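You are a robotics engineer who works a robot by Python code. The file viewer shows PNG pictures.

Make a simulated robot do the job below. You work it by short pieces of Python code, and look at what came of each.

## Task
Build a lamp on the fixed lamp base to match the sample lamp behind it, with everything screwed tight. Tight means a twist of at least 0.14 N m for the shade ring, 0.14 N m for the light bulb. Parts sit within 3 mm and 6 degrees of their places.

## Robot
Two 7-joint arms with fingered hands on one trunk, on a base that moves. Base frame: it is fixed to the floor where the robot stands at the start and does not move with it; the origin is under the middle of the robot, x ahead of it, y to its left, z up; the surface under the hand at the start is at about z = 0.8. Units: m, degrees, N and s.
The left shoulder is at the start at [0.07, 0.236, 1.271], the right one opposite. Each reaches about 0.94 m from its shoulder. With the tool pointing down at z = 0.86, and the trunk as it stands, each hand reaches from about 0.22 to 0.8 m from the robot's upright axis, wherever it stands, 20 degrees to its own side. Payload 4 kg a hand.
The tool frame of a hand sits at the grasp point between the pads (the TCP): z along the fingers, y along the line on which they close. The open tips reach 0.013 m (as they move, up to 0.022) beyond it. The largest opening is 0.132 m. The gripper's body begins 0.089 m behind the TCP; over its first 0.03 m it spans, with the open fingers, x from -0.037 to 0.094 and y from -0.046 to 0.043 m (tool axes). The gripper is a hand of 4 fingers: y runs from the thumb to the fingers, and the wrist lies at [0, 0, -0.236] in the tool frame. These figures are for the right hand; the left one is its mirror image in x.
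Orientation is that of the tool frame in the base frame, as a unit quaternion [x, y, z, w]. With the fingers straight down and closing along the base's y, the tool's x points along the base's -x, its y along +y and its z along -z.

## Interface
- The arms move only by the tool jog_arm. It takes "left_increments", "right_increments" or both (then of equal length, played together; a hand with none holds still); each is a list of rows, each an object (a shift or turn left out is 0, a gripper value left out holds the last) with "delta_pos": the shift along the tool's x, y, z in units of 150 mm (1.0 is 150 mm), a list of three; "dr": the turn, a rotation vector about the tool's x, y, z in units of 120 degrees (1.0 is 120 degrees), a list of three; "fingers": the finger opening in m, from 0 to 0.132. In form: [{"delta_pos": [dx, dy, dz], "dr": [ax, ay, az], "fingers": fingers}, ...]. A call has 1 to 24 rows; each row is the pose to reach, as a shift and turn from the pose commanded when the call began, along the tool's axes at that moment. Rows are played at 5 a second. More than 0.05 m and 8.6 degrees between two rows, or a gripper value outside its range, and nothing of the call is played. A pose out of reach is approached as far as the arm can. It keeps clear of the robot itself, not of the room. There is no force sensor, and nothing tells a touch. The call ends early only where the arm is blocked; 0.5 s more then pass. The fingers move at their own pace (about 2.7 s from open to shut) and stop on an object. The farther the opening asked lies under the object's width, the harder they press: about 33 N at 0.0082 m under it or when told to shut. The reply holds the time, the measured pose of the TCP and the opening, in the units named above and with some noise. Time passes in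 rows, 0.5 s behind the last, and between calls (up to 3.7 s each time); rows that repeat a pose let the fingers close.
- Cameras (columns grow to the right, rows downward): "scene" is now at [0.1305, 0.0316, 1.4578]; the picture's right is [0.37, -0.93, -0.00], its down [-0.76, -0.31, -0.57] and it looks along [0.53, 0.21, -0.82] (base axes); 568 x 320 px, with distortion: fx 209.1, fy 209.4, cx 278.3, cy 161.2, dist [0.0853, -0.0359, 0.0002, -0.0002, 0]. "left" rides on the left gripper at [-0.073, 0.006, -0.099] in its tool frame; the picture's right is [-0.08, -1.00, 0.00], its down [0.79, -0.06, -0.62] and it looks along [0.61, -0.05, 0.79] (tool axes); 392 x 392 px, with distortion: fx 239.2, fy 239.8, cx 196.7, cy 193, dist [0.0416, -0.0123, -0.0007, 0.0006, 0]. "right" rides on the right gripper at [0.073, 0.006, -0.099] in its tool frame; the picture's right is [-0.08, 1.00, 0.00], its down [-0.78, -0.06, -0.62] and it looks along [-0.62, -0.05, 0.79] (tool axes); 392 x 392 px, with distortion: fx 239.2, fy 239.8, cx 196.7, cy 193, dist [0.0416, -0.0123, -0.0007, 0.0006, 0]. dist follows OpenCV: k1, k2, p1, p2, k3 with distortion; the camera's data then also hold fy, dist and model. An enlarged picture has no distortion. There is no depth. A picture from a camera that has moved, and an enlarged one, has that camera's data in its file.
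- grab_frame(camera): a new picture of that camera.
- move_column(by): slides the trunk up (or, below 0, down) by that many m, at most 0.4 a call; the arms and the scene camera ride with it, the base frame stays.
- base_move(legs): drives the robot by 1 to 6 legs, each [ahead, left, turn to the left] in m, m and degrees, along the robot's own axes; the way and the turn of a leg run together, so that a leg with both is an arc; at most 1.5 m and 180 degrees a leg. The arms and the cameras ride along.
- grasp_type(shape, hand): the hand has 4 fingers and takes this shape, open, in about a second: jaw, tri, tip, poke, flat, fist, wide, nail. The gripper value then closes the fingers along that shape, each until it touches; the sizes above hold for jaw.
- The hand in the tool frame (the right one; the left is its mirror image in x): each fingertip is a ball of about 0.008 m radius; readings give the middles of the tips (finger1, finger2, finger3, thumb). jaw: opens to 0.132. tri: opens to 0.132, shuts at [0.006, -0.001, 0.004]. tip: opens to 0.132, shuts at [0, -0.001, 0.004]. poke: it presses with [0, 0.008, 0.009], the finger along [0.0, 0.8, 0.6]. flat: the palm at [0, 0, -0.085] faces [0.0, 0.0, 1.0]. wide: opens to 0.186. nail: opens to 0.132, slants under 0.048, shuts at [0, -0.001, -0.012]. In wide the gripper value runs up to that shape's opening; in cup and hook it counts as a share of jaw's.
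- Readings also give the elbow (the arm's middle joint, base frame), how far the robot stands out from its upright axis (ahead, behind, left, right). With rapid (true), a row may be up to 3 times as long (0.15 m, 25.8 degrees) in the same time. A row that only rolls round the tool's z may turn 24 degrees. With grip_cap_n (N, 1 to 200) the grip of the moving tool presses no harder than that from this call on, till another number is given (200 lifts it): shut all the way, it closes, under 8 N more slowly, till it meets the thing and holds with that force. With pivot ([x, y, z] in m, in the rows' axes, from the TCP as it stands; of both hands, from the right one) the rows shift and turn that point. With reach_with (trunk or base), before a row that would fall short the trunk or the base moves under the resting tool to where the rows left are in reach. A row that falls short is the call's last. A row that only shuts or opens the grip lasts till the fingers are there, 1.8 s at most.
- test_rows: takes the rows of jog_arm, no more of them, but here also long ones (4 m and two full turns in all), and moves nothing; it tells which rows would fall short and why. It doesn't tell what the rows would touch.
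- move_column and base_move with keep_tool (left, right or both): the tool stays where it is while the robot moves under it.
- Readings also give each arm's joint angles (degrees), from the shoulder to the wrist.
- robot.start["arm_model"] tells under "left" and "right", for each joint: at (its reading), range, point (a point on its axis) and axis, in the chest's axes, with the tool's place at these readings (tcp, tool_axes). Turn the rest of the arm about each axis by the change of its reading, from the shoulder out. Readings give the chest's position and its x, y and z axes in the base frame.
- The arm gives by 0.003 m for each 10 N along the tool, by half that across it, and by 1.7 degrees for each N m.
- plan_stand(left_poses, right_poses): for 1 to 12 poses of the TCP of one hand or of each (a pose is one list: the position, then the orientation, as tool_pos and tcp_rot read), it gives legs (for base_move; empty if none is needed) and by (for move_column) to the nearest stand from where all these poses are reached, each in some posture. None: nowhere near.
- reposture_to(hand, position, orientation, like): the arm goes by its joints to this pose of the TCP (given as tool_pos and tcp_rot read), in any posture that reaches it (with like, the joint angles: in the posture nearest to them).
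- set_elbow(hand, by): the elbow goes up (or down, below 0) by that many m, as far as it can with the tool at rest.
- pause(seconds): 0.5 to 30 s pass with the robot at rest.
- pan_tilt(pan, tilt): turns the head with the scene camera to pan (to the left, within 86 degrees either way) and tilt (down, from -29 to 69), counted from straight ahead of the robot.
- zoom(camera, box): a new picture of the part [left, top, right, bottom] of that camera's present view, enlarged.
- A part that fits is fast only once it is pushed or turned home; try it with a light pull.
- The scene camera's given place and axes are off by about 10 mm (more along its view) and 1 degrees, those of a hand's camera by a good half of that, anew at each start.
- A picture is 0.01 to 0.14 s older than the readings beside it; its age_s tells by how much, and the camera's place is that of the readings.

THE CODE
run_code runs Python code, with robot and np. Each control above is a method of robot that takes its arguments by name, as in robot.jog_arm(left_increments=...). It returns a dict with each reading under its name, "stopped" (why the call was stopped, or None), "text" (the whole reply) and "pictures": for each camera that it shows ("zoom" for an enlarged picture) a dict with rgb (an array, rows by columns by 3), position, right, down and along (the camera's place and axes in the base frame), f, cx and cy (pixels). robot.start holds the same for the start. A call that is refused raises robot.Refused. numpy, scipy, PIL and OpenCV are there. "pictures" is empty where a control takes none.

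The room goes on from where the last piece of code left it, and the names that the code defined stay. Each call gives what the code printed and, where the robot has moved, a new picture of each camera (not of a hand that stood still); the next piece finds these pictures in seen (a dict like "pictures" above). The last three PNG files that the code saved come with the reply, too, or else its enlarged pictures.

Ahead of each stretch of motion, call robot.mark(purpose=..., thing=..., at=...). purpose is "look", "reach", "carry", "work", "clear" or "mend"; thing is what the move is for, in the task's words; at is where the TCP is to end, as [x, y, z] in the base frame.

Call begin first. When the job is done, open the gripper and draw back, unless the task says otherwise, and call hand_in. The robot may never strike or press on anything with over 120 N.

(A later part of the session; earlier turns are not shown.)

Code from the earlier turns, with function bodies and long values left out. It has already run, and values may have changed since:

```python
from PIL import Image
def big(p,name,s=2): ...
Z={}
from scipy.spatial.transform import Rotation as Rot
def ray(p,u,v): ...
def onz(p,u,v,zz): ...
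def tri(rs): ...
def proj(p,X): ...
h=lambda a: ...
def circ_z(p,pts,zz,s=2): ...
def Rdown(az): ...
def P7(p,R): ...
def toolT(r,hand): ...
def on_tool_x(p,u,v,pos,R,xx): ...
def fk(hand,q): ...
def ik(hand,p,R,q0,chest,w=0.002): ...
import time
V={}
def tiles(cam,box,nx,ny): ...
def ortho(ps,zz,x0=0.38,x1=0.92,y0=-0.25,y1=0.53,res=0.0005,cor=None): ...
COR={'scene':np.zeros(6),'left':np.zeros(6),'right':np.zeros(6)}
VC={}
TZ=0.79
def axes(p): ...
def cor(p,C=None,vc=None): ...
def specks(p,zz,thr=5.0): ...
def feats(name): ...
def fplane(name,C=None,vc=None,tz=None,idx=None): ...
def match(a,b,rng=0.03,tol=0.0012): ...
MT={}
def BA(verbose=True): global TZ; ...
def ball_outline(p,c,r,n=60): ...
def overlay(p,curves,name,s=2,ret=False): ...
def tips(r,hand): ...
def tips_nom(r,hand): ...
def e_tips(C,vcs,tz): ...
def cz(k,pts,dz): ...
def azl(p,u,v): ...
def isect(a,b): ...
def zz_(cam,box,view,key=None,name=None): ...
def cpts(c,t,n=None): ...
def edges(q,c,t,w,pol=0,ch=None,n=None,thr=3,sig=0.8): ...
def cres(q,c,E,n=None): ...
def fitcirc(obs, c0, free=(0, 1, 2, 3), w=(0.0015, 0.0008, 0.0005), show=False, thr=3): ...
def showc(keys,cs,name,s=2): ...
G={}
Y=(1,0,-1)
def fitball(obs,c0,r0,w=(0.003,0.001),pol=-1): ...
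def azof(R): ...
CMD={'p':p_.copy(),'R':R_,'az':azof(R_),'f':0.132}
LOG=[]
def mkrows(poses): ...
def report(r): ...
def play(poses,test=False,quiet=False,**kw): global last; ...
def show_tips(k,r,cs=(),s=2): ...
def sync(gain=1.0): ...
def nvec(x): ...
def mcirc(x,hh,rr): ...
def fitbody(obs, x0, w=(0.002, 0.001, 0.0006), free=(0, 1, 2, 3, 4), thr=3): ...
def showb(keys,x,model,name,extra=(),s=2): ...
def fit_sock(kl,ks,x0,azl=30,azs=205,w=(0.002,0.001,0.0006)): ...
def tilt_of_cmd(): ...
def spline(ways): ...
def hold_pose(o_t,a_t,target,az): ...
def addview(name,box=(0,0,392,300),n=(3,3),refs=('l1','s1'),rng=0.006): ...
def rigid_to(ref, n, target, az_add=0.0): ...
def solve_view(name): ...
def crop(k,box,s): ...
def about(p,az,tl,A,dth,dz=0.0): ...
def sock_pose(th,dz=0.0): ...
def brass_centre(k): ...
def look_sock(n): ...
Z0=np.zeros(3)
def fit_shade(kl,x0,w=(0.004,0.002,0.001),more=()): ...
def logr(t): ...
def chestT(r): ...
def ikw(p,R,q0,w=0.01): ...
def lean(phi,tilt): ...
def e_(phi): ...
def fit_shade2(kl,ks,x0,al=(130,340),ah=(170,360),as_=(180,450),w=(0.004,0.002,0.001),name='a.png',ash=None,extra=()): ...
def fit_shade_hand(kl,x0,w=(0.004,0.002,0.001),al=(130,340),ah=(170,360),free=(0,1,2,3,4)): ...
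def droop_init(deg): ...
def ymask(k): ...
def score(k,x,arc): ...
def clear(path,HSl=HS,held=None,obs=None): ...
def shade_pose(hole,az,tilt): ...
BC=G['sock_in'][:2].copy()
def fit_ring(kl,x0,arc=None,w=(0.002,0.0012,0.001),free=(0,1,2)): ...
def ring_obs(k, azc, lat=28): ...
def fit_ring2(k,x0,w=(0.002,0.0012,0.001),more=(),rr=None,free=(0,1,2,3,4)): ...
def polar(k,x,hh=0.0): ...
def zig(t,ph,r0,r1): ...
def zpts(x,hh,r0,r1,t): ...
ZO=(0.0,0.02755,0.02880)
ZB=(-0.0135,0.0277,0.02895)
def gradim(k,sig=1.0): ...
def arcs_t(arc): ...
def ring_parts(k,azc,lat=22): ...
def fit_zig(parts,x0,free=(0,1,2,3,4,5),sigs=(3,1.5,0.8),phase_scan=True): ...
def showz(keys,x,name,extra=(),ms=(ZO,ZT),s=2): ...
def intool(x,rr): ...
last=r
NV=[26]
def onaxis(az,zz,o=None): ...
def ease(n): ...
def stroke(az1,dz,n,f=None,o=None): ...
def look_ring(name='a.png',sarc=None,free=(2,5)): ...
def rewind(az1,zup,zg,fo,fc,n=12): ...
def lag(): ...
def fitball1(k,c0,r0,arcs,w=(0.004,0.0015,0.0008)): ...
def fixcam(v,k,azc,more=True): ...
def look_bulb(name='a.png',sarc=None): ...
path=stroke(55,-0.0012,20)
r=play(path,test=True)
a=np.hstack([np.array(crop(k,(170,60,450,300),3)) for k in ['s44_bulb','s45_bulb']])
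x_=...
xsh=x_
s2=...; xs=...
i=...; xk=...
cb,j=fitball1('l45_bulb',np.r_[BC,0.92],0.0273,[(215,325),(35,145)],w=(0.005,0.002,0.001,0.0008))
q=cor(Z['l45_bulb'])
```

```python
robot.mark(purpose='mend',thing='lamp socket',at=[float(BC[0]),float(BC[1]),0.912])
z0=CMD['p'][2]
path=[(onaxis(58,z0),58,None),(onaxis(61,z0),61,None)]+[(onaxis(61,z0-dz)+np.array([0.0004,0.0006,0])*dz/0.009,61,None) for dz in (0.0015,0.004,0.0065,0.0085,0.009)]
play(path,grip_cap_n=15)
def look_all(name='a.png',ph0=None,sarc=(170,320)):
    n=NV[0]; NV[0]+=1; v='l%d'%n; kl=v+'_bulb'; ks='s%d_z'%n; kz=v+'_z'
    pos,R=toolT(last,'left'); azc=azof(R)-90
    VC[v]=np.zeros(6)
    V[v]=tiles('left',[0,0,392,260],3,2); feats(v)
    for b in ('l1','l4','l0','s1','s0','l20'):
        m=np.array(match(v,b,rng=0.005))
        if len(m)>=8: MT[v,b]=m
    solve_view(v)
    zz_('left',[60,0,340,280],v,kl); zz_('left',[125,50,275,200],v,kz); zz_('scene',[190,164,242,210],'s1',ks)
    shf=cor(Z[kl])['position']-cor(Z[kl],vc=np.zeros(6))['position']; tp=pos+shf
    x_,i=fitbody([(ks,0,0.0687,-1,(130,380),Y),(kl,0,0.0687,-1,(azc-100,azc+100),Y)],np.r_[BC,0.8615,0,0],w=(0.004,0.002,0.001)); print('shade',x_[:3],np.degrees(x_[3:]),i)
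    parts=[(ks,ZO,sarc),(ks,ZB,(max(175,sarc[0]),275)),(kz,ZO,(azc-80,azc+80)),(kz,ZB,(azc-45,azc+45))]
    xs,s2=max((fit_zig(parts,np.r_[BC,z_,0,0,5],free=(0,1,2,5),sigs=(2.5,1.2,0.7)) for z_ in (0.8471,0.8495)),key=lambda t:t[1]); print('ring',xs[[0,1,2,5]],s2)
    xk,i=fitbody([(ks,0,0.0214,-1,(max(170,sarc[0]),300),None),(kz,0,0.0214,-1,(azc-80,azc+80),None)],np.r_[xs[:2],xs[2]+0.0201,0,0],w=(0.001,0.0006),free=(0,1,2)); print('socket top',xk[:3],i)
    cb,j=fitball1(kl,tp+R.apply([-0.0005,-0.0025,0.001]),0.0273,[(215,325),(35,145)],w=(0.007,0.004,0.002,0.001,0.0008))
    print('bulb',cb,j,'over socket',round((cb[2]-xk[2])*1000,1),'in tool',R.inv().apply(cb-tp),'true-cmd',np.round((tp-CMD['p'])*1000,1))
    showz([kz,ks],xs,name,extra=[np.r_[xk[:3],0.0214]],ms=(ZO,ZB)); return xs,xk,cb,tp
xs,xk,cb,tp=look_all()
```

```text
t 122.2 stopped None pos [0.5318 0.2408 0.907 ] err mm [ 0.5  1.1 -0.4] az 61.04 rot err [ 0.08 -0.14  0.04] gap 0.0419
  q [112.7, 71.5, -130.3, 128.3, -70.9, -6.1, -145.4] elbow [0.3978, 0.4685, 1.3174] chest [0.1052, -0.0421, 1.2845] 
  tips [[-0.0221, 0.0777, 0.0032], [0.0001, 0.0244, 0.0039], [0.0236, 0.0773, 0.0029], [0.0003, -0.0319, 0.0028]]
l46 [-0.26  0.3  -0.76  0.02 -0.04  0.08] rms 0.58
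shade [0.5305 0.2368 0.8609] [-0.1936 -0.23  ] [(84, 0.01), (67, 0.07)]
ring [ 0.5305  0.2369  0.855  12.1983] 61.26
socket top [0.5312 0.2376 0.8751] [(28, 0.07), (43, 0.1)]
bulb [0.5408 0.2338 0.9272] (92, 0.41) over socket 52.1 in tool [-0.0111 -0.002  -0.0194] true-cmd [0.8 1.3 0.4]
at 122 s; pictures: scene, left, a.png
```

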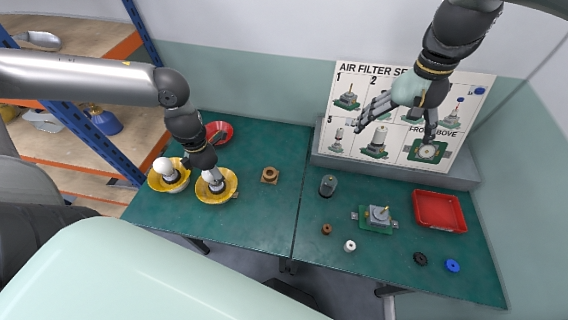

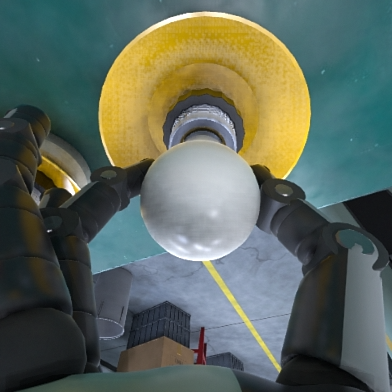

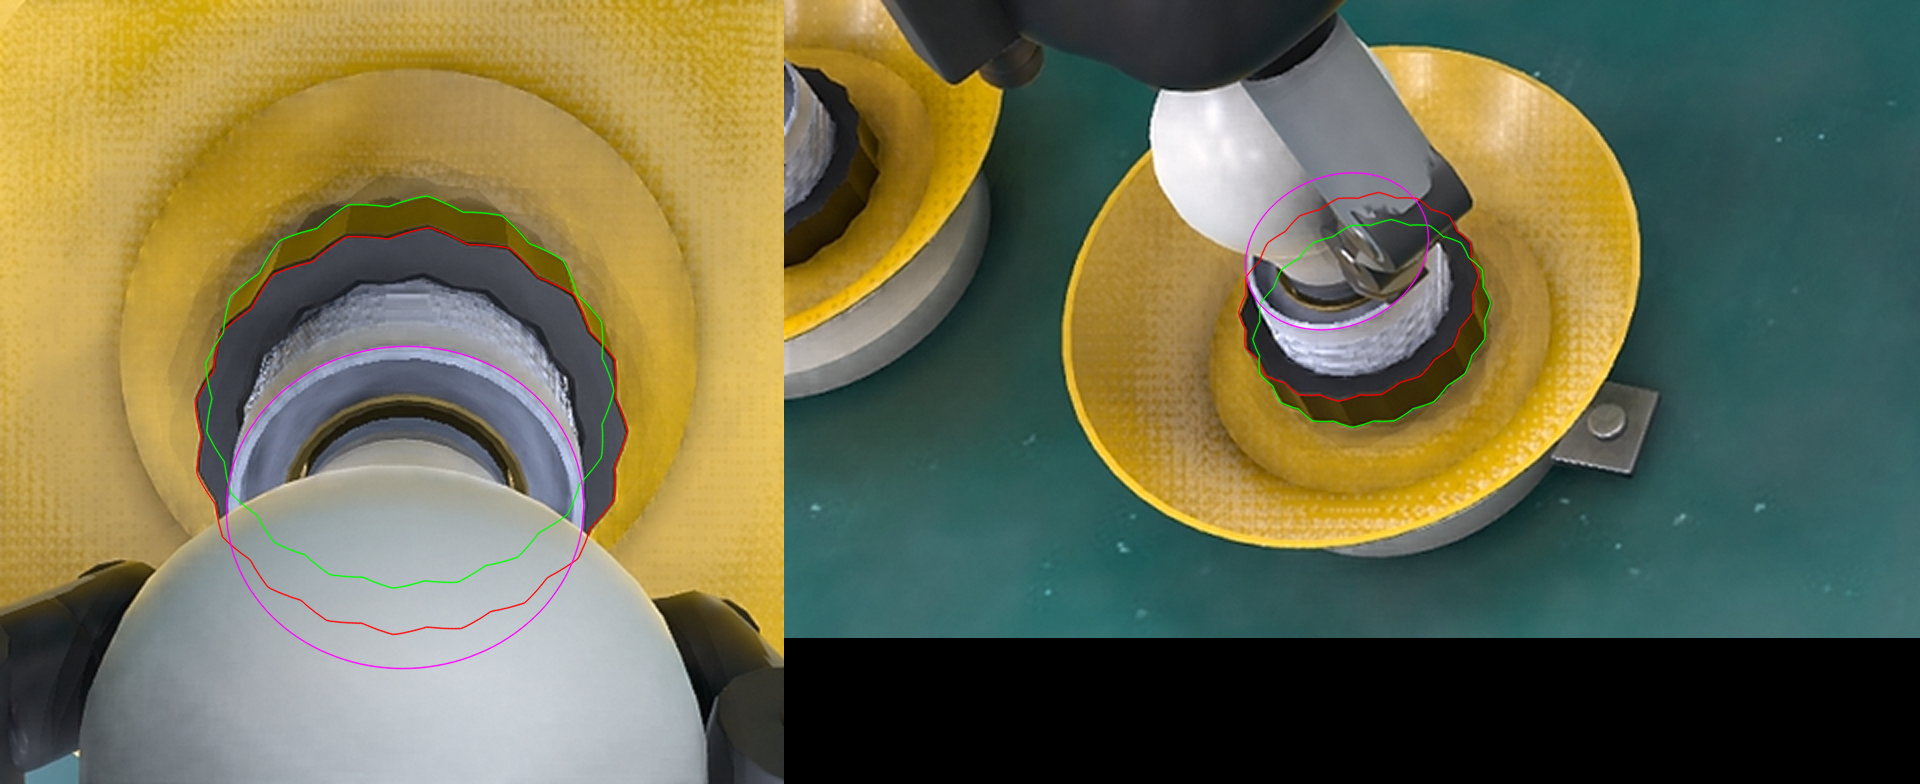

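```python
pos,R=toolT(last,'left'); azc=azof(R)-90
parts=[('s46_z',ZO,(150,320)),('s46_z',ZB,(170,280)),('l46_z',ZO,(azc-85,azc+85)),('l46_z',ZB,(azc-45,azc+45))]
xs,s2=fit_zig(parts,xs,sigs=(1.5,0.7),phase_scan=False); print('ring',xs,s2,np.degrees(xs[3:5]))
cb,j=fitball1('l46_bulb',xs[:3]+nvec(xs)*0.0695,0.0273,[(215,325),(35,145)],w=(0.004,0.002,0.001,0.0008)); print('bulb',cb,j,'in tool',R.inv().apply(cb-tp))
cs_,j=fitball1('s46_z',cb,0.0273,[(150,260)],w=(0.002,0.001)); o1,o2_=cor(Z['l46_bulb'])['position'],cor(Z['s46_z'])['position']
print('both',tri([(o1,(cb-o1)/np.linalg.norm(cb-o1)),(o2_,(cs_-o2_)/np.linalg.norm(cs_-o2_))]))
n_=(cb-xs[:3]); print('len',np.linalg.norm(n_)); n_/=np.linalg.norm(n_); print('axis tilt',np.degrees(n_[:2]),'foot',xs[:3]-n_*0.0232)
q=cor(Z['l46_bulb']); overlay(q,[ball_outline(q,cb,0.0273)]+[ball_outline(q,c+(tp-pos),0.008) for c in tips(last,'left')],'b.png')
showz(['l46_z','s46_z'],xs,'a.png',ms=(ZO,ZB))
```

```text
ring [ 0.5304  0.2369  0.8549  0.0126  0.0048 12.2626] 61.21 [0.7213 0.2741]
bulb [0.5325 0.2391 0.9245] (111, 0.05) in tool [-0.0012 -0.0014 -0.0167]
both (array([0.5324, 0.239 , 0.9243]), [0.00018106445135694023, 0.00018106445135689366])
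len 0.0696787353258244
axis tilt [1.659  1.8231] foot [0.5298 0.2362 0.8317]
at 122 s; pictures: b.png, a.png
```

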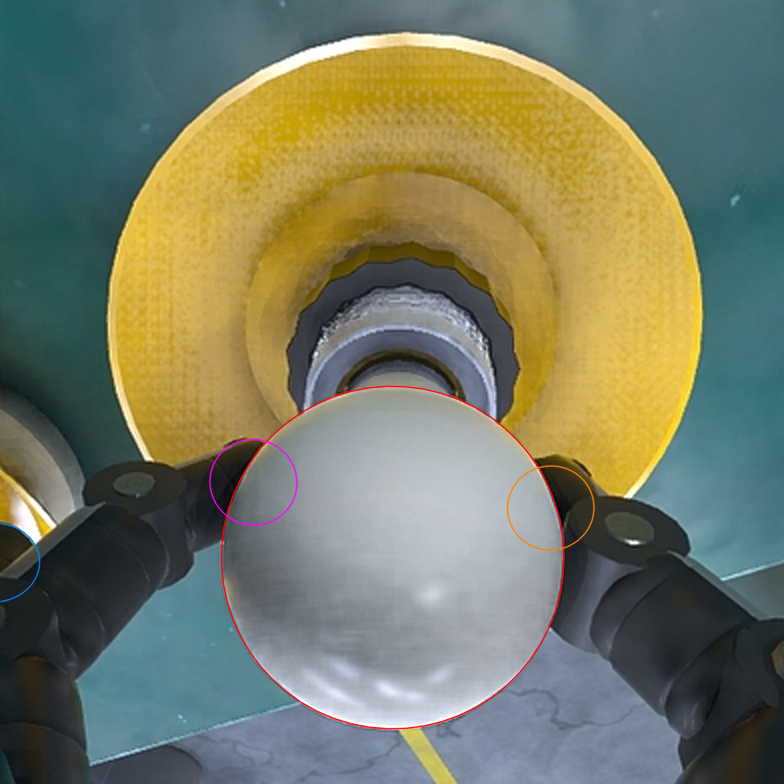

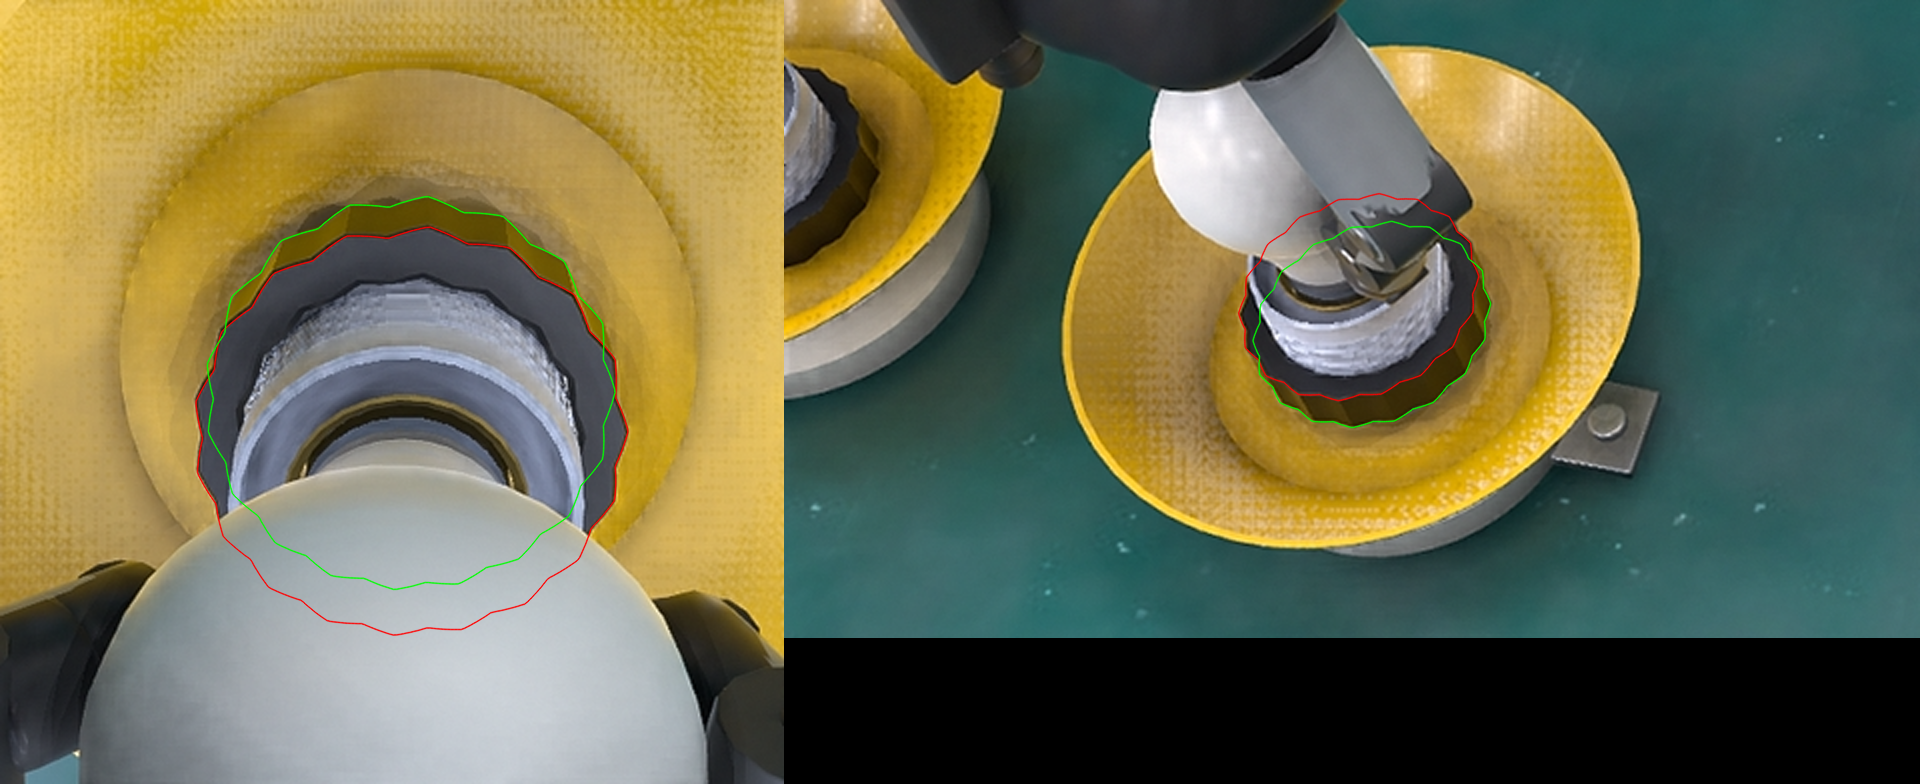

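```python
cbm=np.array([0.5324,0.2390,0.9244])
pe,az,rv=rigid_to(cbm,n_,[*BC,0.9254],az_add=-3.0); print(pe-CMD['p'],az,np.degrees(rv))
play(spline([(1,CMD['p']+(pe-CMD['p'])*0.2+[0,0,0.0008],CMD['az']-0.6,None,rv*0.2),(4,pe,az,None,rv)]))
def look_asm(z0,name='a.png',sarc=(150,320)):
    n=NV[0]; NV[0]+=1; v='l%d'%n; kl=v+'_bulb'; ks='s%d_z'%n; kz=v+'_z'
    pos,R=toolT(last,'left'); azc=azof(R)-90
    VC[v]=np.zeros(6); V[v]=tiles('left',[0,0,392,260],3,2); feats(v)
    for b in ('l1','l4','l0','s1','s0','l20'):
        m=np.array(match(v,b,rng=0.005))
        if len(m)>=8: MT[v,b]=m
    solve_view(v)
    zz_('left',[60,0,340,280],v,kl); zz_('left',[125,50,275,200],v,kz); zz_('scene',[190,164,242,210],'s1',ks)
    tp=pos+cor(Z[kl])['position']-cor(Z[kl],vc=np.zeros(6))['position']
    x_,i=fitbody([(ks,0,0.0687,-1,(130,380),Y),(kl,0,0.0687,-1,(azc-100,azc+100),Y)],np.r_[BC,0.8612,0,0],w=(0.004,0.002,0.001)); print('shade',x_[:3],np.degrees(x_[3:]),i)
    parts=[(ks,ZO,sarc),(ks,ZB,(max(170,sarc[0]),280)),(kz,ZO,(azc-80,azc+80)),(kz,ZB,(azc-45,azc+45))]
    xs,s2=max((fit_zig(parts,np.r_[BC,z_,0,0,5],free=(0,1,2,5),sigs=(2.5,1.2,0.7)) for z_ in z0),key=lambda t:t[1]); print('ring',xs[[0,1,2,5]],s2)
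    xk,i=fitbody([(ks,0,0.0214,-1,(max(170,sarc[0]),300),None),(kz,0,0.0214,-1,(azc-80,azc+80),None)],np.r_[xs[:2],xs[2]+0.0201,0,0],w=(0.0012,0.0006),free=(0,1,2)); print('socket top',xk[:3],i)
    cb,j=fitball1(kl,xk[:3]+[0,0,BH[0]],0.0273,[(215,325),(35,145)],w=(0.004,0.002,0.001,0.0008))
    n_=cb-xs[:3]; n_/=np.linalg.norm(n_)
    print('bulb',cb,j,'over socket',round((cb[2]-xk[2])*1000,1),'in tool',R.inv().apply(cb-tp),'true-cmd',np.round((tp-CMD['p'])*1000,1)); print('tilt',np.degrees(n_[:2]),'foot',xs[:3]-n_*0.0232,'foot off',np.round(((xs[:3]-n_*0.0232)[:2]-BC)*1000,1))
    showz([kz,ks],xs,name,extra=[np.r_[xk[:3],0.0214]],ms=(ZO,ZB)); return xs,xk,cb,tp,n_
BH=[0.0495]
xs,xk,cb,tp,n_=look_asm([0.856])
```

```text
[-0.0003 -0.      0.001 ] 58.0 [ 1.7343 -1.7527  0.    ]
rows 4 max step 0.001 1.0
t 123.5 stopped None pos [0.5317 0.2409 0.9075] err mm [ 0.7  1.3 -0.9] az 58.21 rot err [-0.07  0.08  0.2 ] gap 0.0418
  q [112.6, 70.6, -130.4, 129.9, -71.6, -8.7, -146.0] elbow [0.4005, 0.4674, 1.318] chest [0.1054, -0.0421, 1.2845] 
  tips [[-0.0237, 0.0977, -0.0077], [-0.0002, 0.0273, 0.005], [0.0229, 0.097, -0.0078], [0.0003, -0.0319, 0.0028]]
l47 [-1.1   0.74  0.31  0.06 -0.07  0.  ] rms 0.77
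shade [0.5304 0.2368 0.8608] [-0.1811 -0.1767] [(84, 0.01), (67, 0.06)]
ring [0.5308 0.2379 0.8541 9.4099] 60.68
socket top [0.5314 0.2384 0.8742] [(30, 0.11), (39, 0.04)]
bulb [0.5323 0.2393 0.9239] (111, 0.05) over socket 49.7 in tool [-0.0024 -0.0014 -0.0162] true-cmd [ 0.5  2.6 -0.7]
tilt [1.2652 1.1921] foot [0.5303 0.2374 0.831 ] foot off [-1.2 -1. ]
at 123 s; pictures: scene, a.png
```

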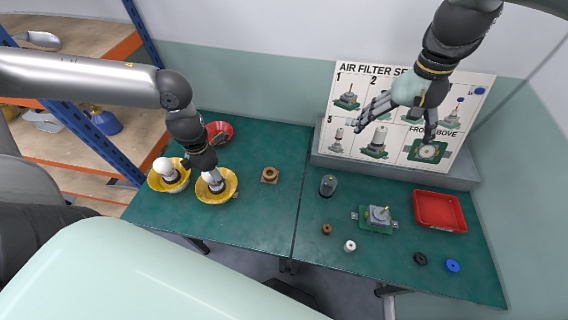

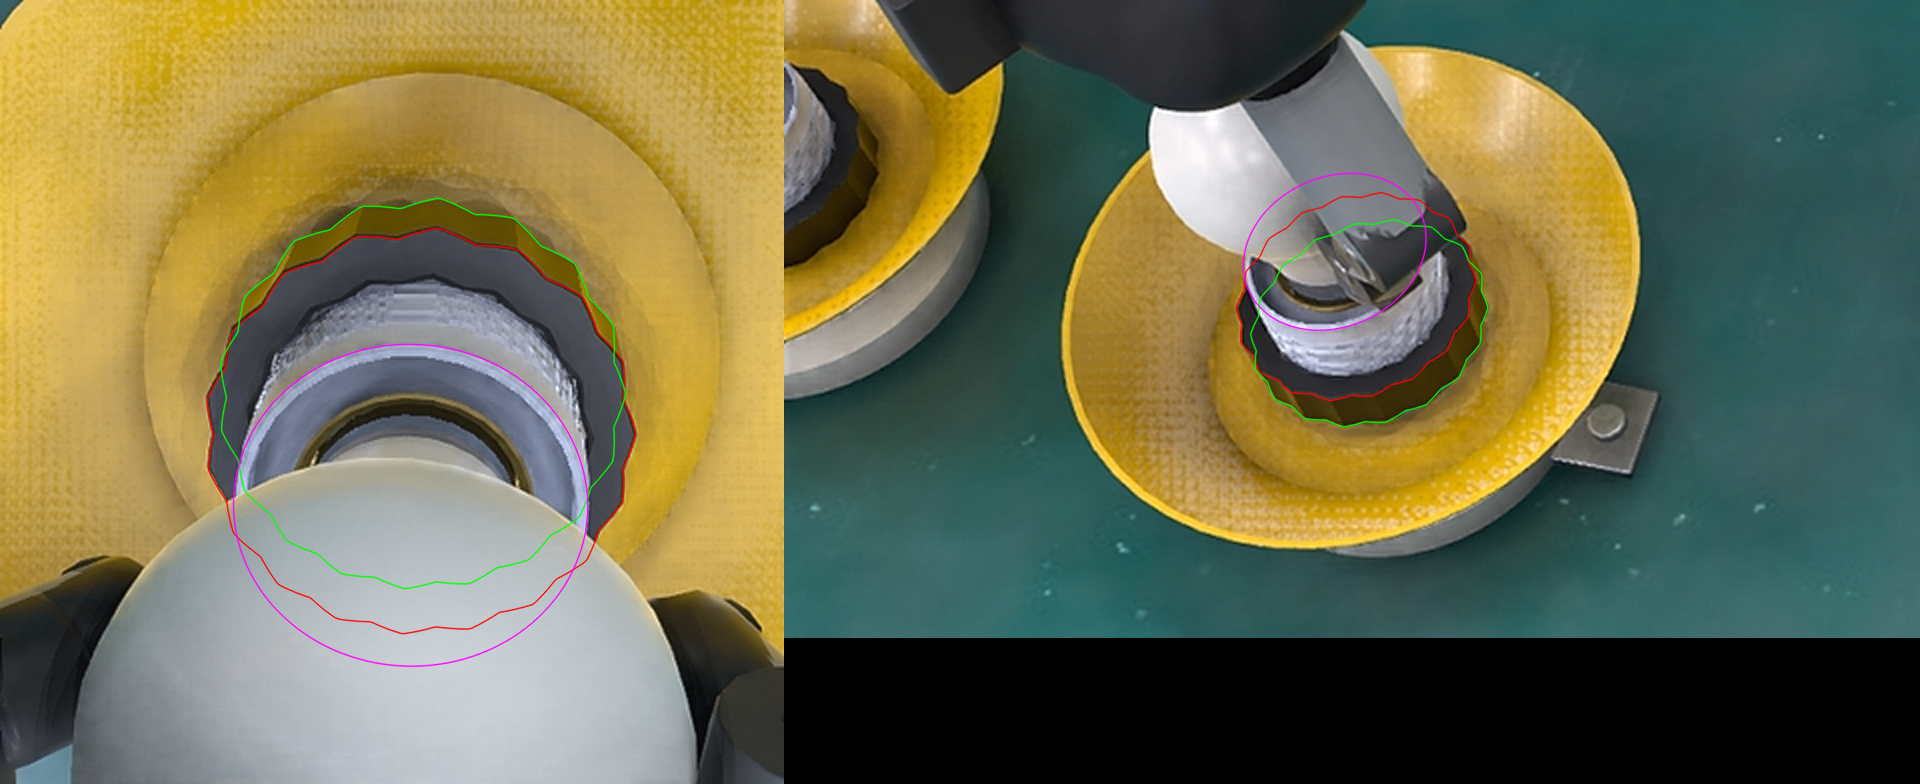

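```python
p0=CMD['p']; rv0=tilt_of_cmd()
play(spline([(2,p0+[0.0002,0.0002,-0.002],58,None,rv0*1.3),(6,p0+[-0.0004,-0.0005,-0.0075],58,None,rv0*1.3)]))
xs,xk,cb,tp,n_=look_asm([0.8475,0.850,0.8535])
```

```text
rows 6 max step 0.0018 0.0
t 125.2 stopped None pos [0.532  0.2384 0.9009] err mm [ 1.4 -0.7 -0. ] az 58.18 rot err [0.04 0.3  0.18] gap 0.0413
  q [111.3, 69.5, -130.6, 129.7, -70.7, -10.2, -145.3] elbow [0.4046, 0.462, 1.316] chest [0.1052, -0.0419, 1.2845] 
  tips [[-0.0237, 0.0977, -0.0077], [-0.0002, 0.0273, 0.005], [0.0229, 0.097, -0.0078], [0.0003, -0.0319, 0.0028]]
l48 [-0.83  0.02  0.81 -0.04 -0.08 -0.02] rms 0.14
shade [0.5312 0.2371 0.861 ] [-0.178  -0.0596] [(83, 0.01), (66, 0.04)]
ring [0.5312 0.2378 0.8472 9.4086] 59.37
socket top [0.5314 0.2378 0.8672] [(28, 0.13), (37, 0.04)]
bulb [0.5316 0.2377 0.917 ] (111, 0.05) over socket 49.8 in tool [-0.0007 -0.0007 -0.0168] true-cmd [ 1.4  0.3 -0.6]
tilt [ 0.3126 -0.0758] foot [0.5311 0.2378 0.824 ] foot off [-0.4 -0.6]
at 125 s; pictures: scene, left, a.png
```

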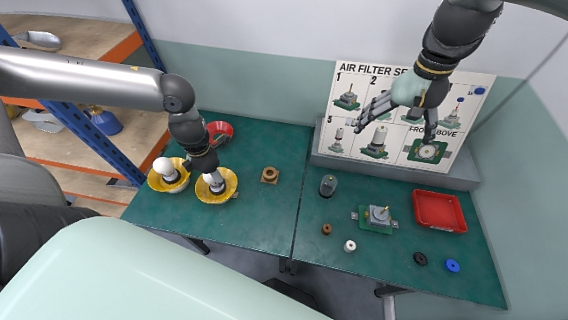

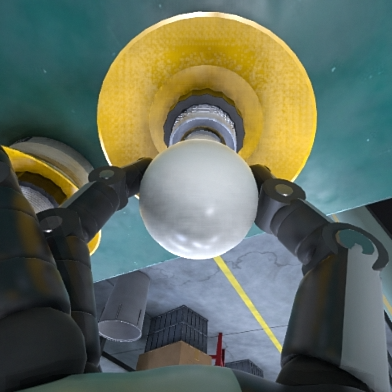

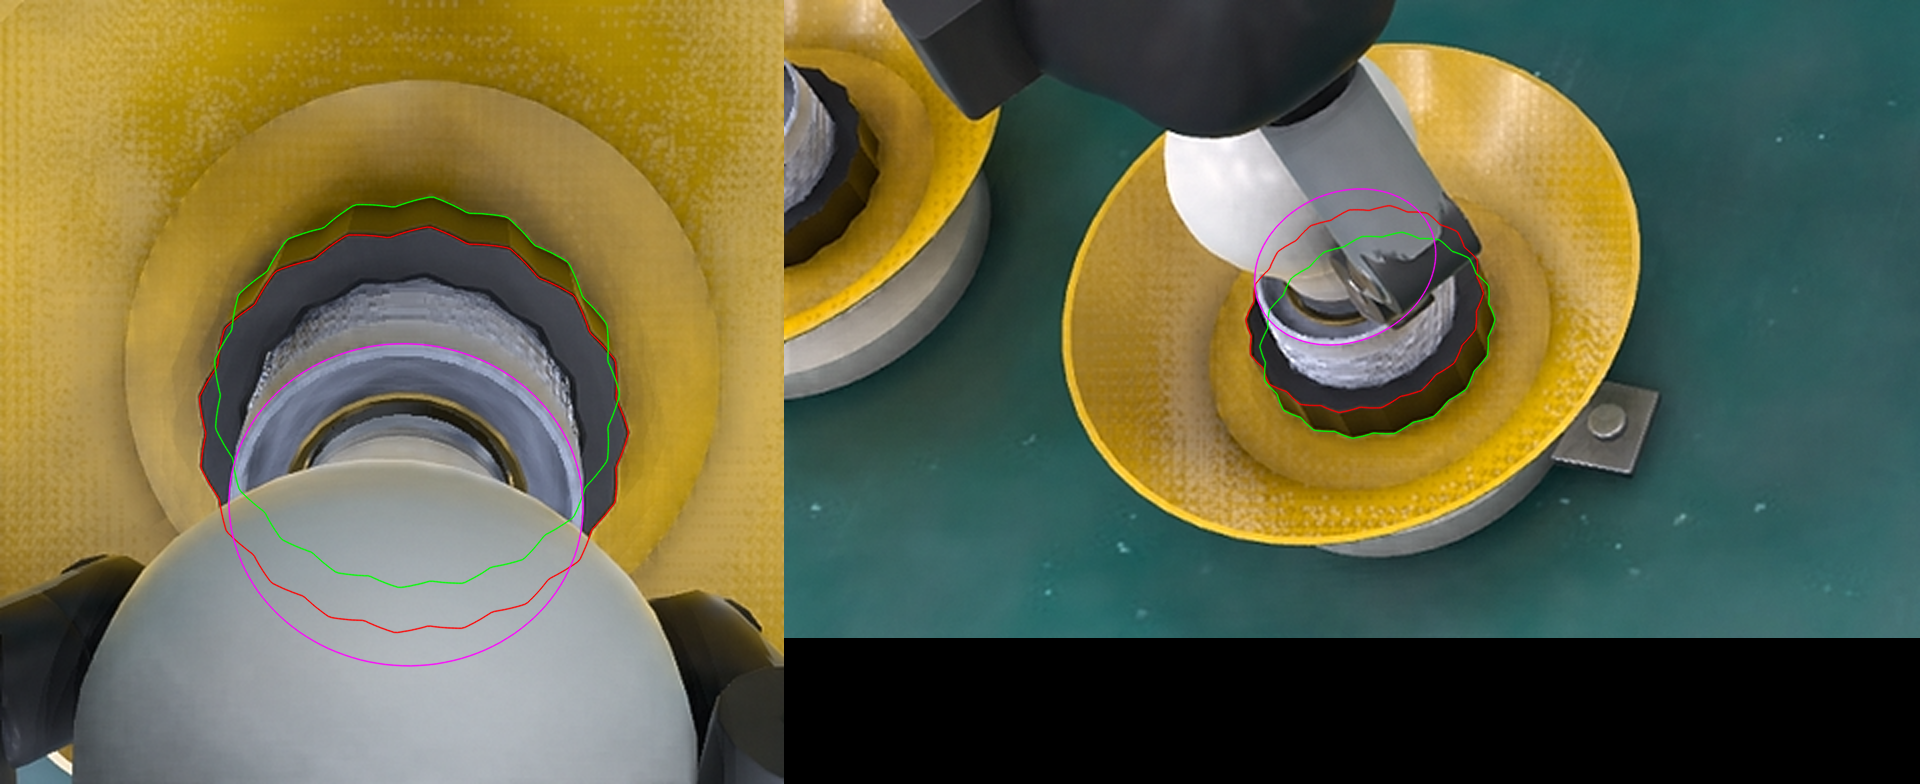

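```python
# drop pairs with false matches
bad=[]
for (a,b),I in MT.items():
    d=np.linalg.norm(fplane(a,idx=I[:,0])-fplane(b,idx=I[:,1]),axis=1)
    if np.median(d)>0.0006: bad.append((a,b))
print(bad)
for k in bad: del MT[k]
t0=time.time(); old=(dict(COR),TZ,dict(VC)); BA(); print(time.time()-t0)
c,i=fitcirc([('l8_sock',-1,(140,350)),('l9_sock',-1,(140,350)),('s19_sh',-1),('s20_sh',-1),('s40_lamp',-1)],G['sock_in'],w=(0.0012,0.0008,0.0005)); print('socket in base',c,i,'was',G['sock_in'])
M0=np.array([[-0.08,-1,0],[0.79,-0.06,-0.62],[0.61,-0.05,0.79]]).T
print('hand-eye change in tool mm',M0@(COR['left'][:3]-old[0]['left'][:3])*1000)
for cm,rr in LOG[-12:]: print(rr['time'],round(cm['az']),np.round((np.array(rr['left_tool_pos'])-cm['p'])*1000,1))
E=np.array([np.array(rr['left_tool_pos'])-cm['p'] for cm,rr in LOG if np.linalg.norm(cm['p'][:2]-BC)<0.01 and rr['time']>60]); print(len(E),E.mean(0)*1000,E.std(0)*1000)
```

```text
[]
scene [ 4.7 -3.6 -6.1] [ 0.86 -0.18 -0.16] sd [0.5 0.4 0.7] [0.05 0.05 0.06]
left [ 0.5  3.3 -2.4] [ 0.24  0.08 -0.46] sd [0.1 0.2 0.3] [0.02 0.03 0.04]
right [ 1.6 -2.7 -1.8] [-0.25  0.13 -0.37] sd [0.4 0.4 0.5] [0.07 0.07 0.07]
TZ 0.8017 sd 0.4 rms [0.57, 0.97, 0.85, 0.33, 0.69, 0.3, 0.49, 0.56, 0.37, 0.59, 0.54, 0.67, 0.39, 0.38, 0.57, 0.73, 0.48, 0.44, 0.31, 0.46, 0.45, 0.43, 0.5, 0.49, 0.4, 0.23, 0.78, 0.43, 0.31, 0.35, 0.68, 0.51, 0.63, 0.26, 0.76, 0.87, 0.33, 0.31, 0.44, 0.28, 0.3, 0.32, 0.99, 0.44, 0.43, 0.66, 1.24, 0.25, 0.58]
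{'l0': [0.21, -0.66, -0.32, -0.0, -0.01, 0.02], 'l1': [-0.17, -0.82, -0.09, 0.06, -0.01, -0.0], 'l17': [0.01, -0.15, -0.91, -0.0, 0.01, 0.05], 'l2': [-0.53, 0.07, -0.07, 0.0, 0.01, 0.03], 'l20': [0.6, -0.42, -0.77, -0.04, 0.08, -0.05], 'l25': [-0.25, 0.29, -0.01, 0.01, -0.0, -0.02], 'l4': [0.49, 0.53, 1.09, -0.01, 0.04, 0.09], 'l45': [-0.6, 0.82, -0.63, -0.01, -0.02, -0.04], 'l46': [0.19, 0.06, -0.76, 0.01, -0.01, 0.08], 'l47': [-0.61, 0.39, 0.25, 0.02, -0.04, 0.0], 'l48': [-0.41, -0.07, 0.67, -0.02, -0.05, -0.02], 'l5': [0.05, 0.35, 0.55, 0.0, -0.04, -0.1], 'l6': [0.53, -0.27, -0.07, -0.0, 0.06, -0.03], 'l7': [0.74, 0.35, -0.13, -0.06, -0.02, -0.03], 'l8': [-0.69, 0.32, 0.48, 0.05, -0.01, -0.0], 'l9': [0.45, -0.09, 0.59, -0.04, 0.03, -0.01], 'r0': [0.03, -0.41, -0.13, 0.01, 0.0, -0.01], 's0': [0.13, 0.31, -0.14, 0.02, 0.01, -0.01], 's1': [-0.12, -0.32, 0.14, -0.02, -0.01, 0.0]}
37.186835050582886
socket in base [0.5312 0.2381 0.8673 0.0214] [(60, 0.09), (59, 0.09), (120, 0.01), (118, 0.14), (116, 0.01)] was [0.5315 0.2384 0.8672 0.0214]
hand-eye change in tool mm [ 0.333   0.1705 -0.1344]
101.3 248 [0.8 1.  0.9]
102.3 233 [1.4 0.7 0.6]
103.1 234 [ 0.6 -0.1 -0. ]
107.1 300 [ 1.1 -0.1 -0.4]
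109.0 300 [1.3 0.4 0.8]
110.1 300 [ 1.2  0.2 -0.9]
113.9 365 [ 1.   0.1 -0.5]
115.9 365 [0.1 0.1 2.4]
120.3 55 [ 0.4  0.4 -1.5]
122.2 61 [ 0.5  1.1 -0.4]
123.5 58 [ 0.7  1.3 -0.9]
125.2 58 [ 1.4 -0.7 -0. ]
21 [ 0.6991  0.34   -0.1417] [0.7273 0.7164 0.8801]
at 125 s; pictures: none, as the robot has not moved
```

```python
G['sock_in']=c; BC=c[:2].copy(); AX=np.array([0.5305,0.2378]); O_R=np.array([0,-0.0016,0.0])
p0=CMD['p']; T0=Rot.from_rotvec(tilt_of_cmd()); zg=0.9312
robot.mark(purpose='mend',thing='lamp socket',at=[float(BC[0]),float(BC[1]),zg])
path=[(p0,58,0.058,T0),(p0+[0,0,0.001],58,0.07,T0)]
save=dict(CMD); CMD.update(p=p0+[0,0,0.001],f=0.07)
path+=spline([(4,onaxis(72,zg),72,0.07,Z0)])
CMD.update(p=onaxis(72,zg),az=72,R=Rdown(72))
path+=[(onaxis(72+293*s,zg),72+293*s,0.07 if s<0.95 else 0.064) for s in ease(14)]
CMD.update(save)
path+=[(onaxis(365,zg),365,0.054),(onaxis(365,zg),365,0.036)]
print(len(path))
play(path,grip_cap_n=14)
xs,xk,cb,tp,n_=look_asm([0.8472],sarc=(225,330))
```

```text
rows 4 max step 0.0101 4.8
22
t 132.3 stopped None pos [0.5308 0.2374 0.9302] err mm [-1.3 -0.5 -1. ] az 5.1 rot err [ 0.42 -0.23  0.11] gap 0.0468
  q [103.5, 73.7, -115.3, 129.2, -78.2, -5.3, 159.4] elbow [0.3903, 0.4742, 1.3073] chest [0.1062, -0.0435, 1.2907] 
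  tips [[-0.0237, 0.0977, -0.0077], [-0.0003, 0.0291, 0.0056], [0.0228, 0.0967, -0.0075], [-0.0001, -0.0339, 0.0029]]
l49 [-0.54  0.31 -0.16 -0.11 -0.12 -0.05] rms 0.51
shade [0.5309 0.2368 0.8611] [-0.1362  0.0504] [(84, 0.01), (67, 0.01)]
ring [0.5309 0.2374 0.8474 9.3949] 56.65
socket top [0.5305 0.2375 0.8677] [(24, 0.06), (47, 0.17)]
bulb [0.531  0.2373 0.9168] (110, 0.09) over socket 49.1 in tool [-0.0004 -0.0004  0.0137] true-cmd [-0.8 -0.3 -0.7]
tilt [ 0.0236 -0.059 ] foot [0.5309 0.2374 0.8242] foot off [-0.3 -0.7]
at 132 s; pictures: scene, left, a.png
```

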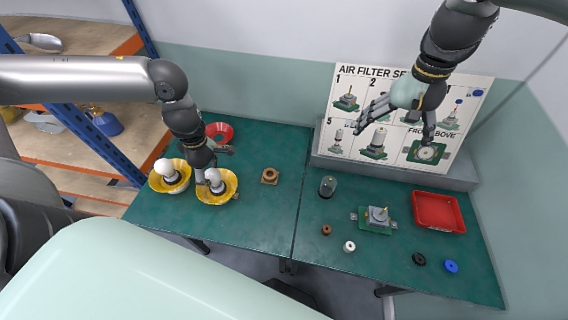

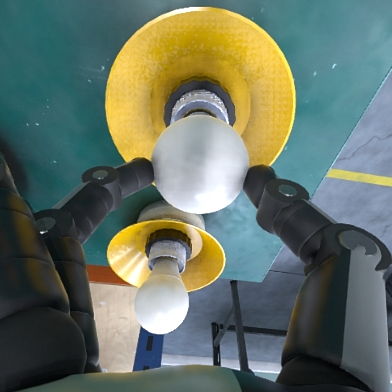

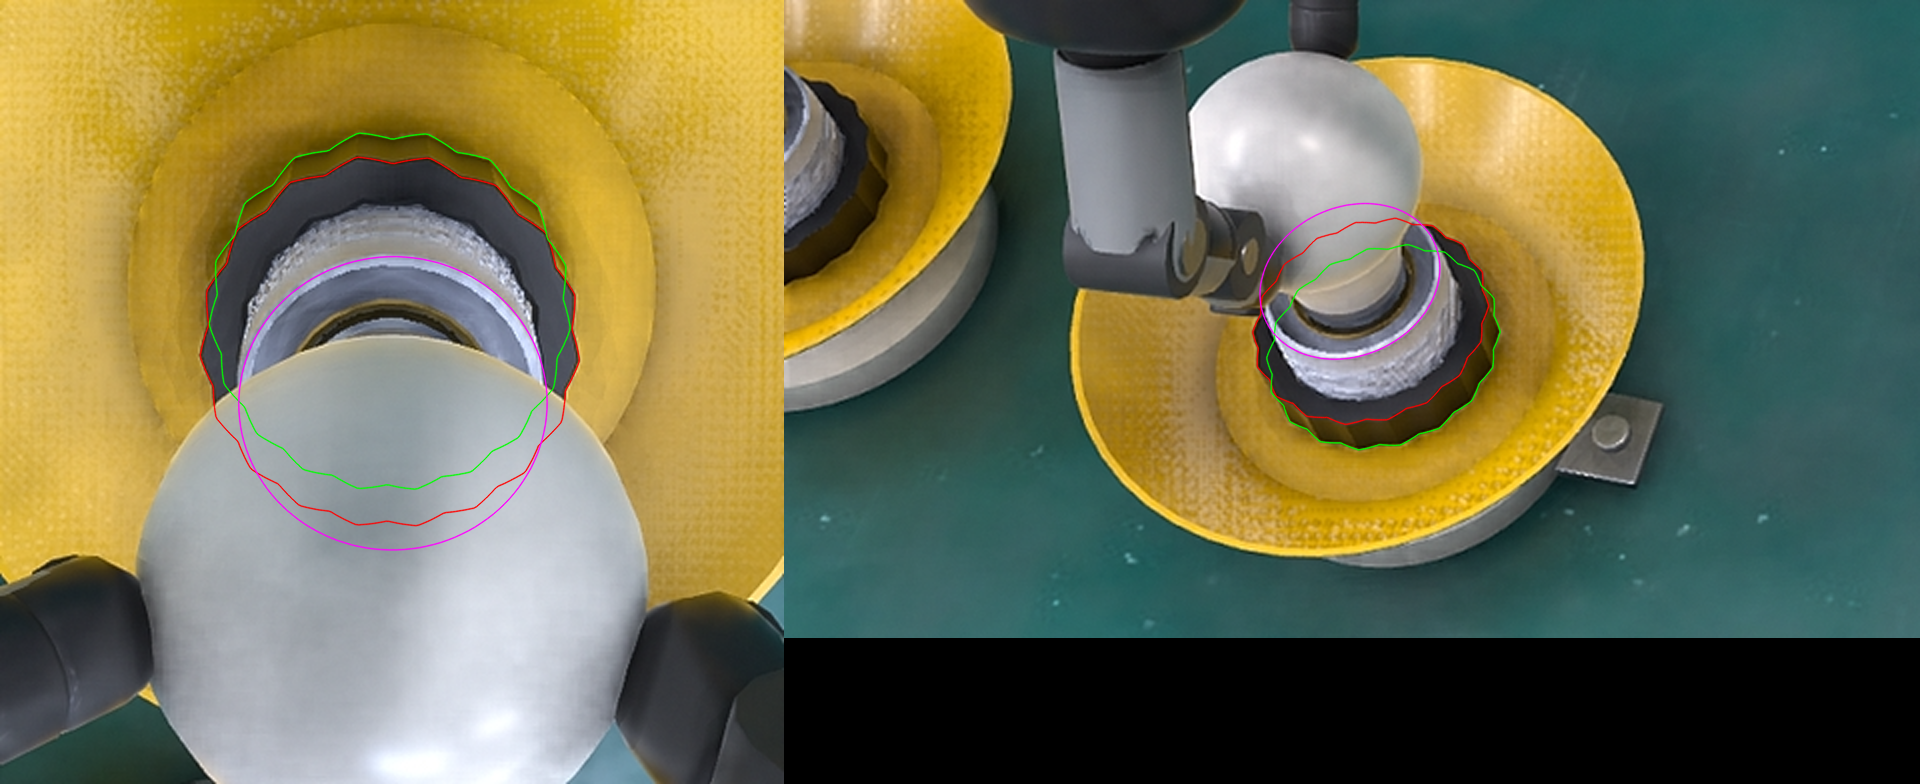

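```python
p0=CMD['p']
play(spline([(4,p0+[0.0007,0.0015,-0.0058],365)]))
xs,xk,cb,tp,n_=look_asm([0.8472],sarc=(225,330))
```

```text
rows 4 max step 0.0021 0.0
t 133.3 stopped None pos [0.5337 0.2382 0.9288] err mm [ 0.9 -1.2  3.4] az 5.11 rot err [ 0.25 -0.23  0.11] gap 0.0465
  q [103.1, 73.6, -115.3, 128.7, -77.9, -5.3, 158.9] elbow [0.3899, 0.478, 1.3083] chest [0.1039, -0.0437, 1.2913] 
  tips [[-0.0224, 0.0918, -0.0035], [0.001, 0.0285, 0.0049], [0.0235, 0.0933, -0.0049], [-0.0001, -0.0339, 0.0029]]
l50 [ 0.48 -0.23  0.56  0.04 -0.08  0.06] rms 0.42
shade [0.5308 0.2369 0.861 ] [-0.1904  0.0785] [(84, 0.01), (67, 0.02)]
ring [0.5312 0.2375 0.8472 9.5262] 57.18
socket top [0.5309 0.2378 0.8674] [(24, 0.07), (44, 0.15)]
bulb [0.5317 0.2375 0.9168] (110, 0.09) over socket 49.4 in tool [-0.0007 -0.0016  0.0114] true-cmd [ 0.4 -1.2  2.8]
tilt [ 0.4041 -0.0241] foot [0.531  0.2375 0.824 ] foot off [-0.2 -0.6]
at 133 s; pictures: scene, a.png
```

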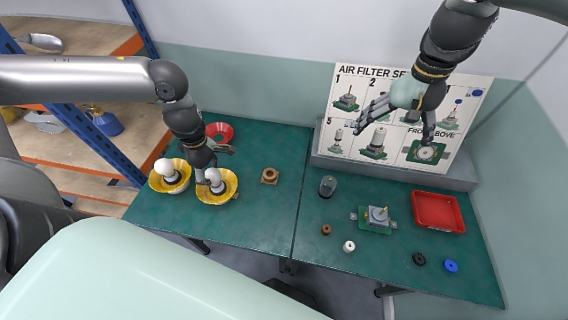

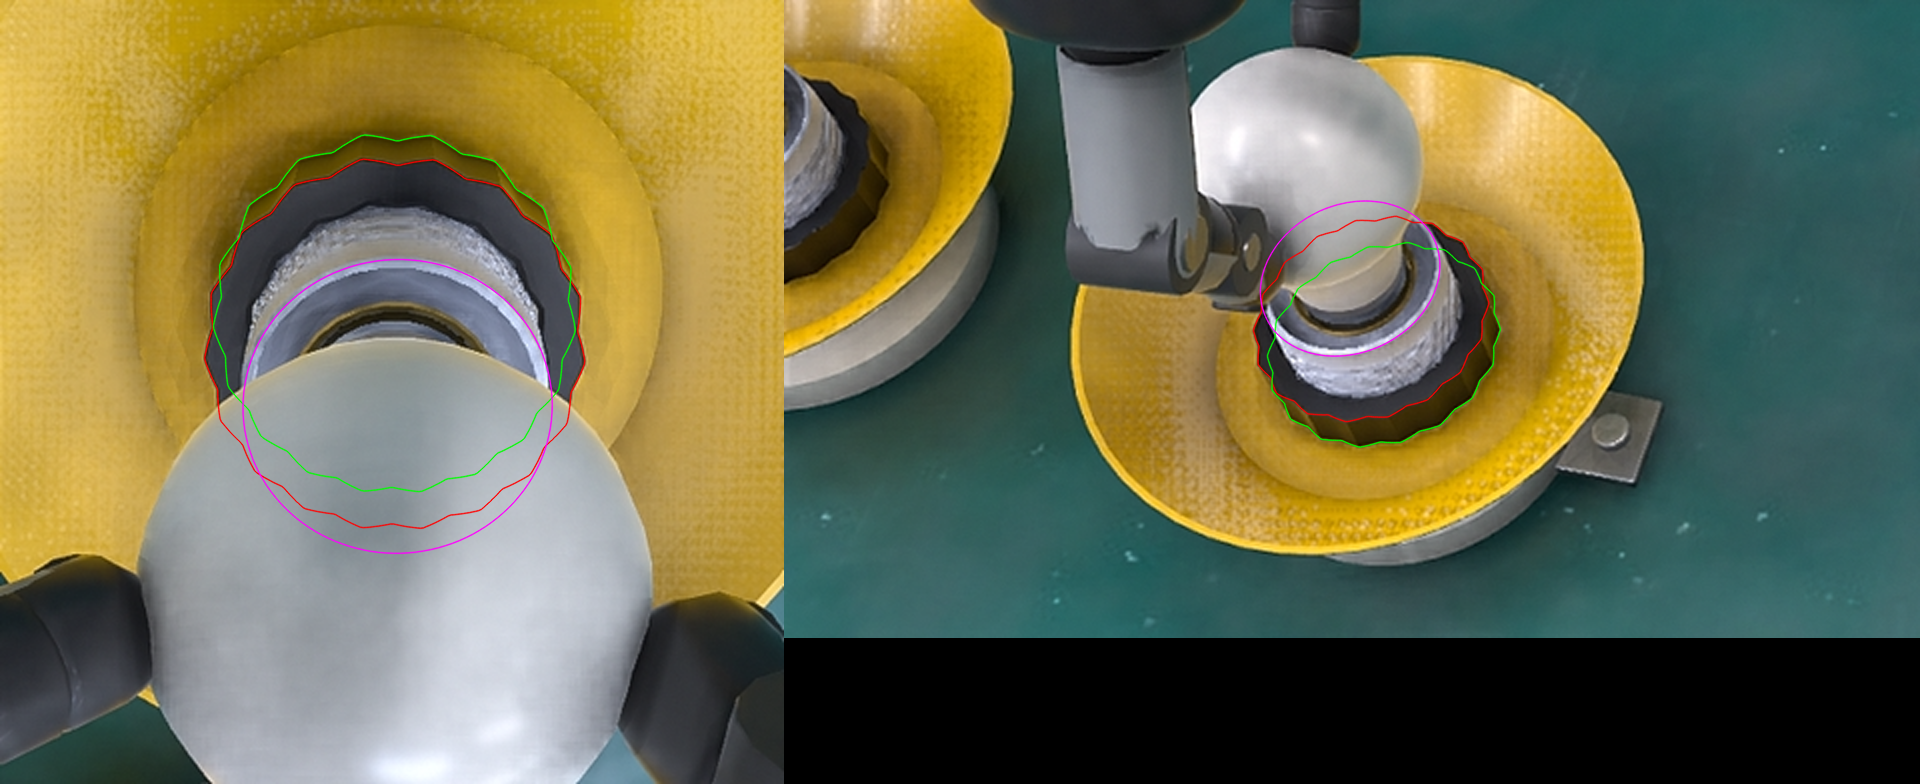

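```python
def ring_scene(k,arc=(225,320)):
    xs,s2=fit_zig([(k,ZO,arc),(k,ZB,(arc[0],280))],np.r_[BC,0.8472,0,0,9.4],free=(0,1,5),sigs=(1.5,0.7),phase_scan=True); return np.round((xs[:2]-BC)*1000,2),round(xs[5],1),s2
for k in ['s40_lamp','s43_bulb','s44_bulb','s48_z','s49_z','s50_z']: print(k,ring_scene(k))
robot.mark(purpose='work',thing='light bulb',at=[float(BC[0]),float(BC[1]),0.923])
AX=np.array([0.5309,0.2386])
path=stroke(58,-0.0022,22)
play(path); print('lag',lag())
BH[0]=0.0465
xs,xk,cb,tp,n_=look_asm([0.8472],sarc=(150,300)); print(ring_scene('s%d_z'%(NV[0]-1)))
```

```text
s40_lamp (array([ 0.2 , -0.05]), np.float64(9.4), np.float64(64.09))
s43_bulb (array([ 0.24, -0.22]), np.float64(8.6), np.float64(62.48))
s44_bulb (array([ 0.3 , -0.28]), np.float64(8.5), np.float64(62.2))
s48_z (array([ 0.06, -0.76]), np.float64(8.7), np.float64(60.52))
s49_z (array([-0.15, -0.68]), np.float64(9.2), np.float64(60.91))
s50_z (array([-0.  , -0.61]), np.float64(9.4), np.float64(62.09))
t 138.2 stopped None pos [0.532  0.2393 0.9251] err mm [ 0.3 -0.7  1.9] az 58.06 rot err [-0.11  0.03  0.06] gap 0.047
  q [93.4, 74.9, -104.5, 128.2, -80.5, -6.3, -149.1] elbow [0.3863, 0.4785, 1.2903] chest [0.1039, -0.0436, 1.2912] 
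  tips [[-0.0224, 0.0918, -0.0035], [-0.0003, 0.0306, 0.0045], [0.0235, 0.0933, -0.0049], [-0.0001, -0.0339, 0.0029]]
lag 0.24
l51 [ 0.22 -0.33 -0.1  -0.04 -0.05  0.13] rms 0.43
shade [0.5309 0.2369 0.8611] [-0.1433 -0.1247] [(84, 0.01), (67, 0.01)]
ring [0.5312 0.238  0.8473 8.4708] 60.9
socket top [0.5315 0.2381 0.8673] [(42, 0.01), (34, 0.12)]
bulb [0.532  0.238  0.9139] (111, 0.09) over socket 46.6 in tool [-0.0004 -0.0009  0.0111] true-cmd [ 0.4 -1.   1.8]
tilt [ 0.6894 -0.0005] foot [0.5309 0.238  0.8241] foot off [-0.3 -0.1]
(array([ 0.31, -0.24]), np.float64(8.3), np.float64(62.69))
at 138 s; pictures: scene, left, a.png
```

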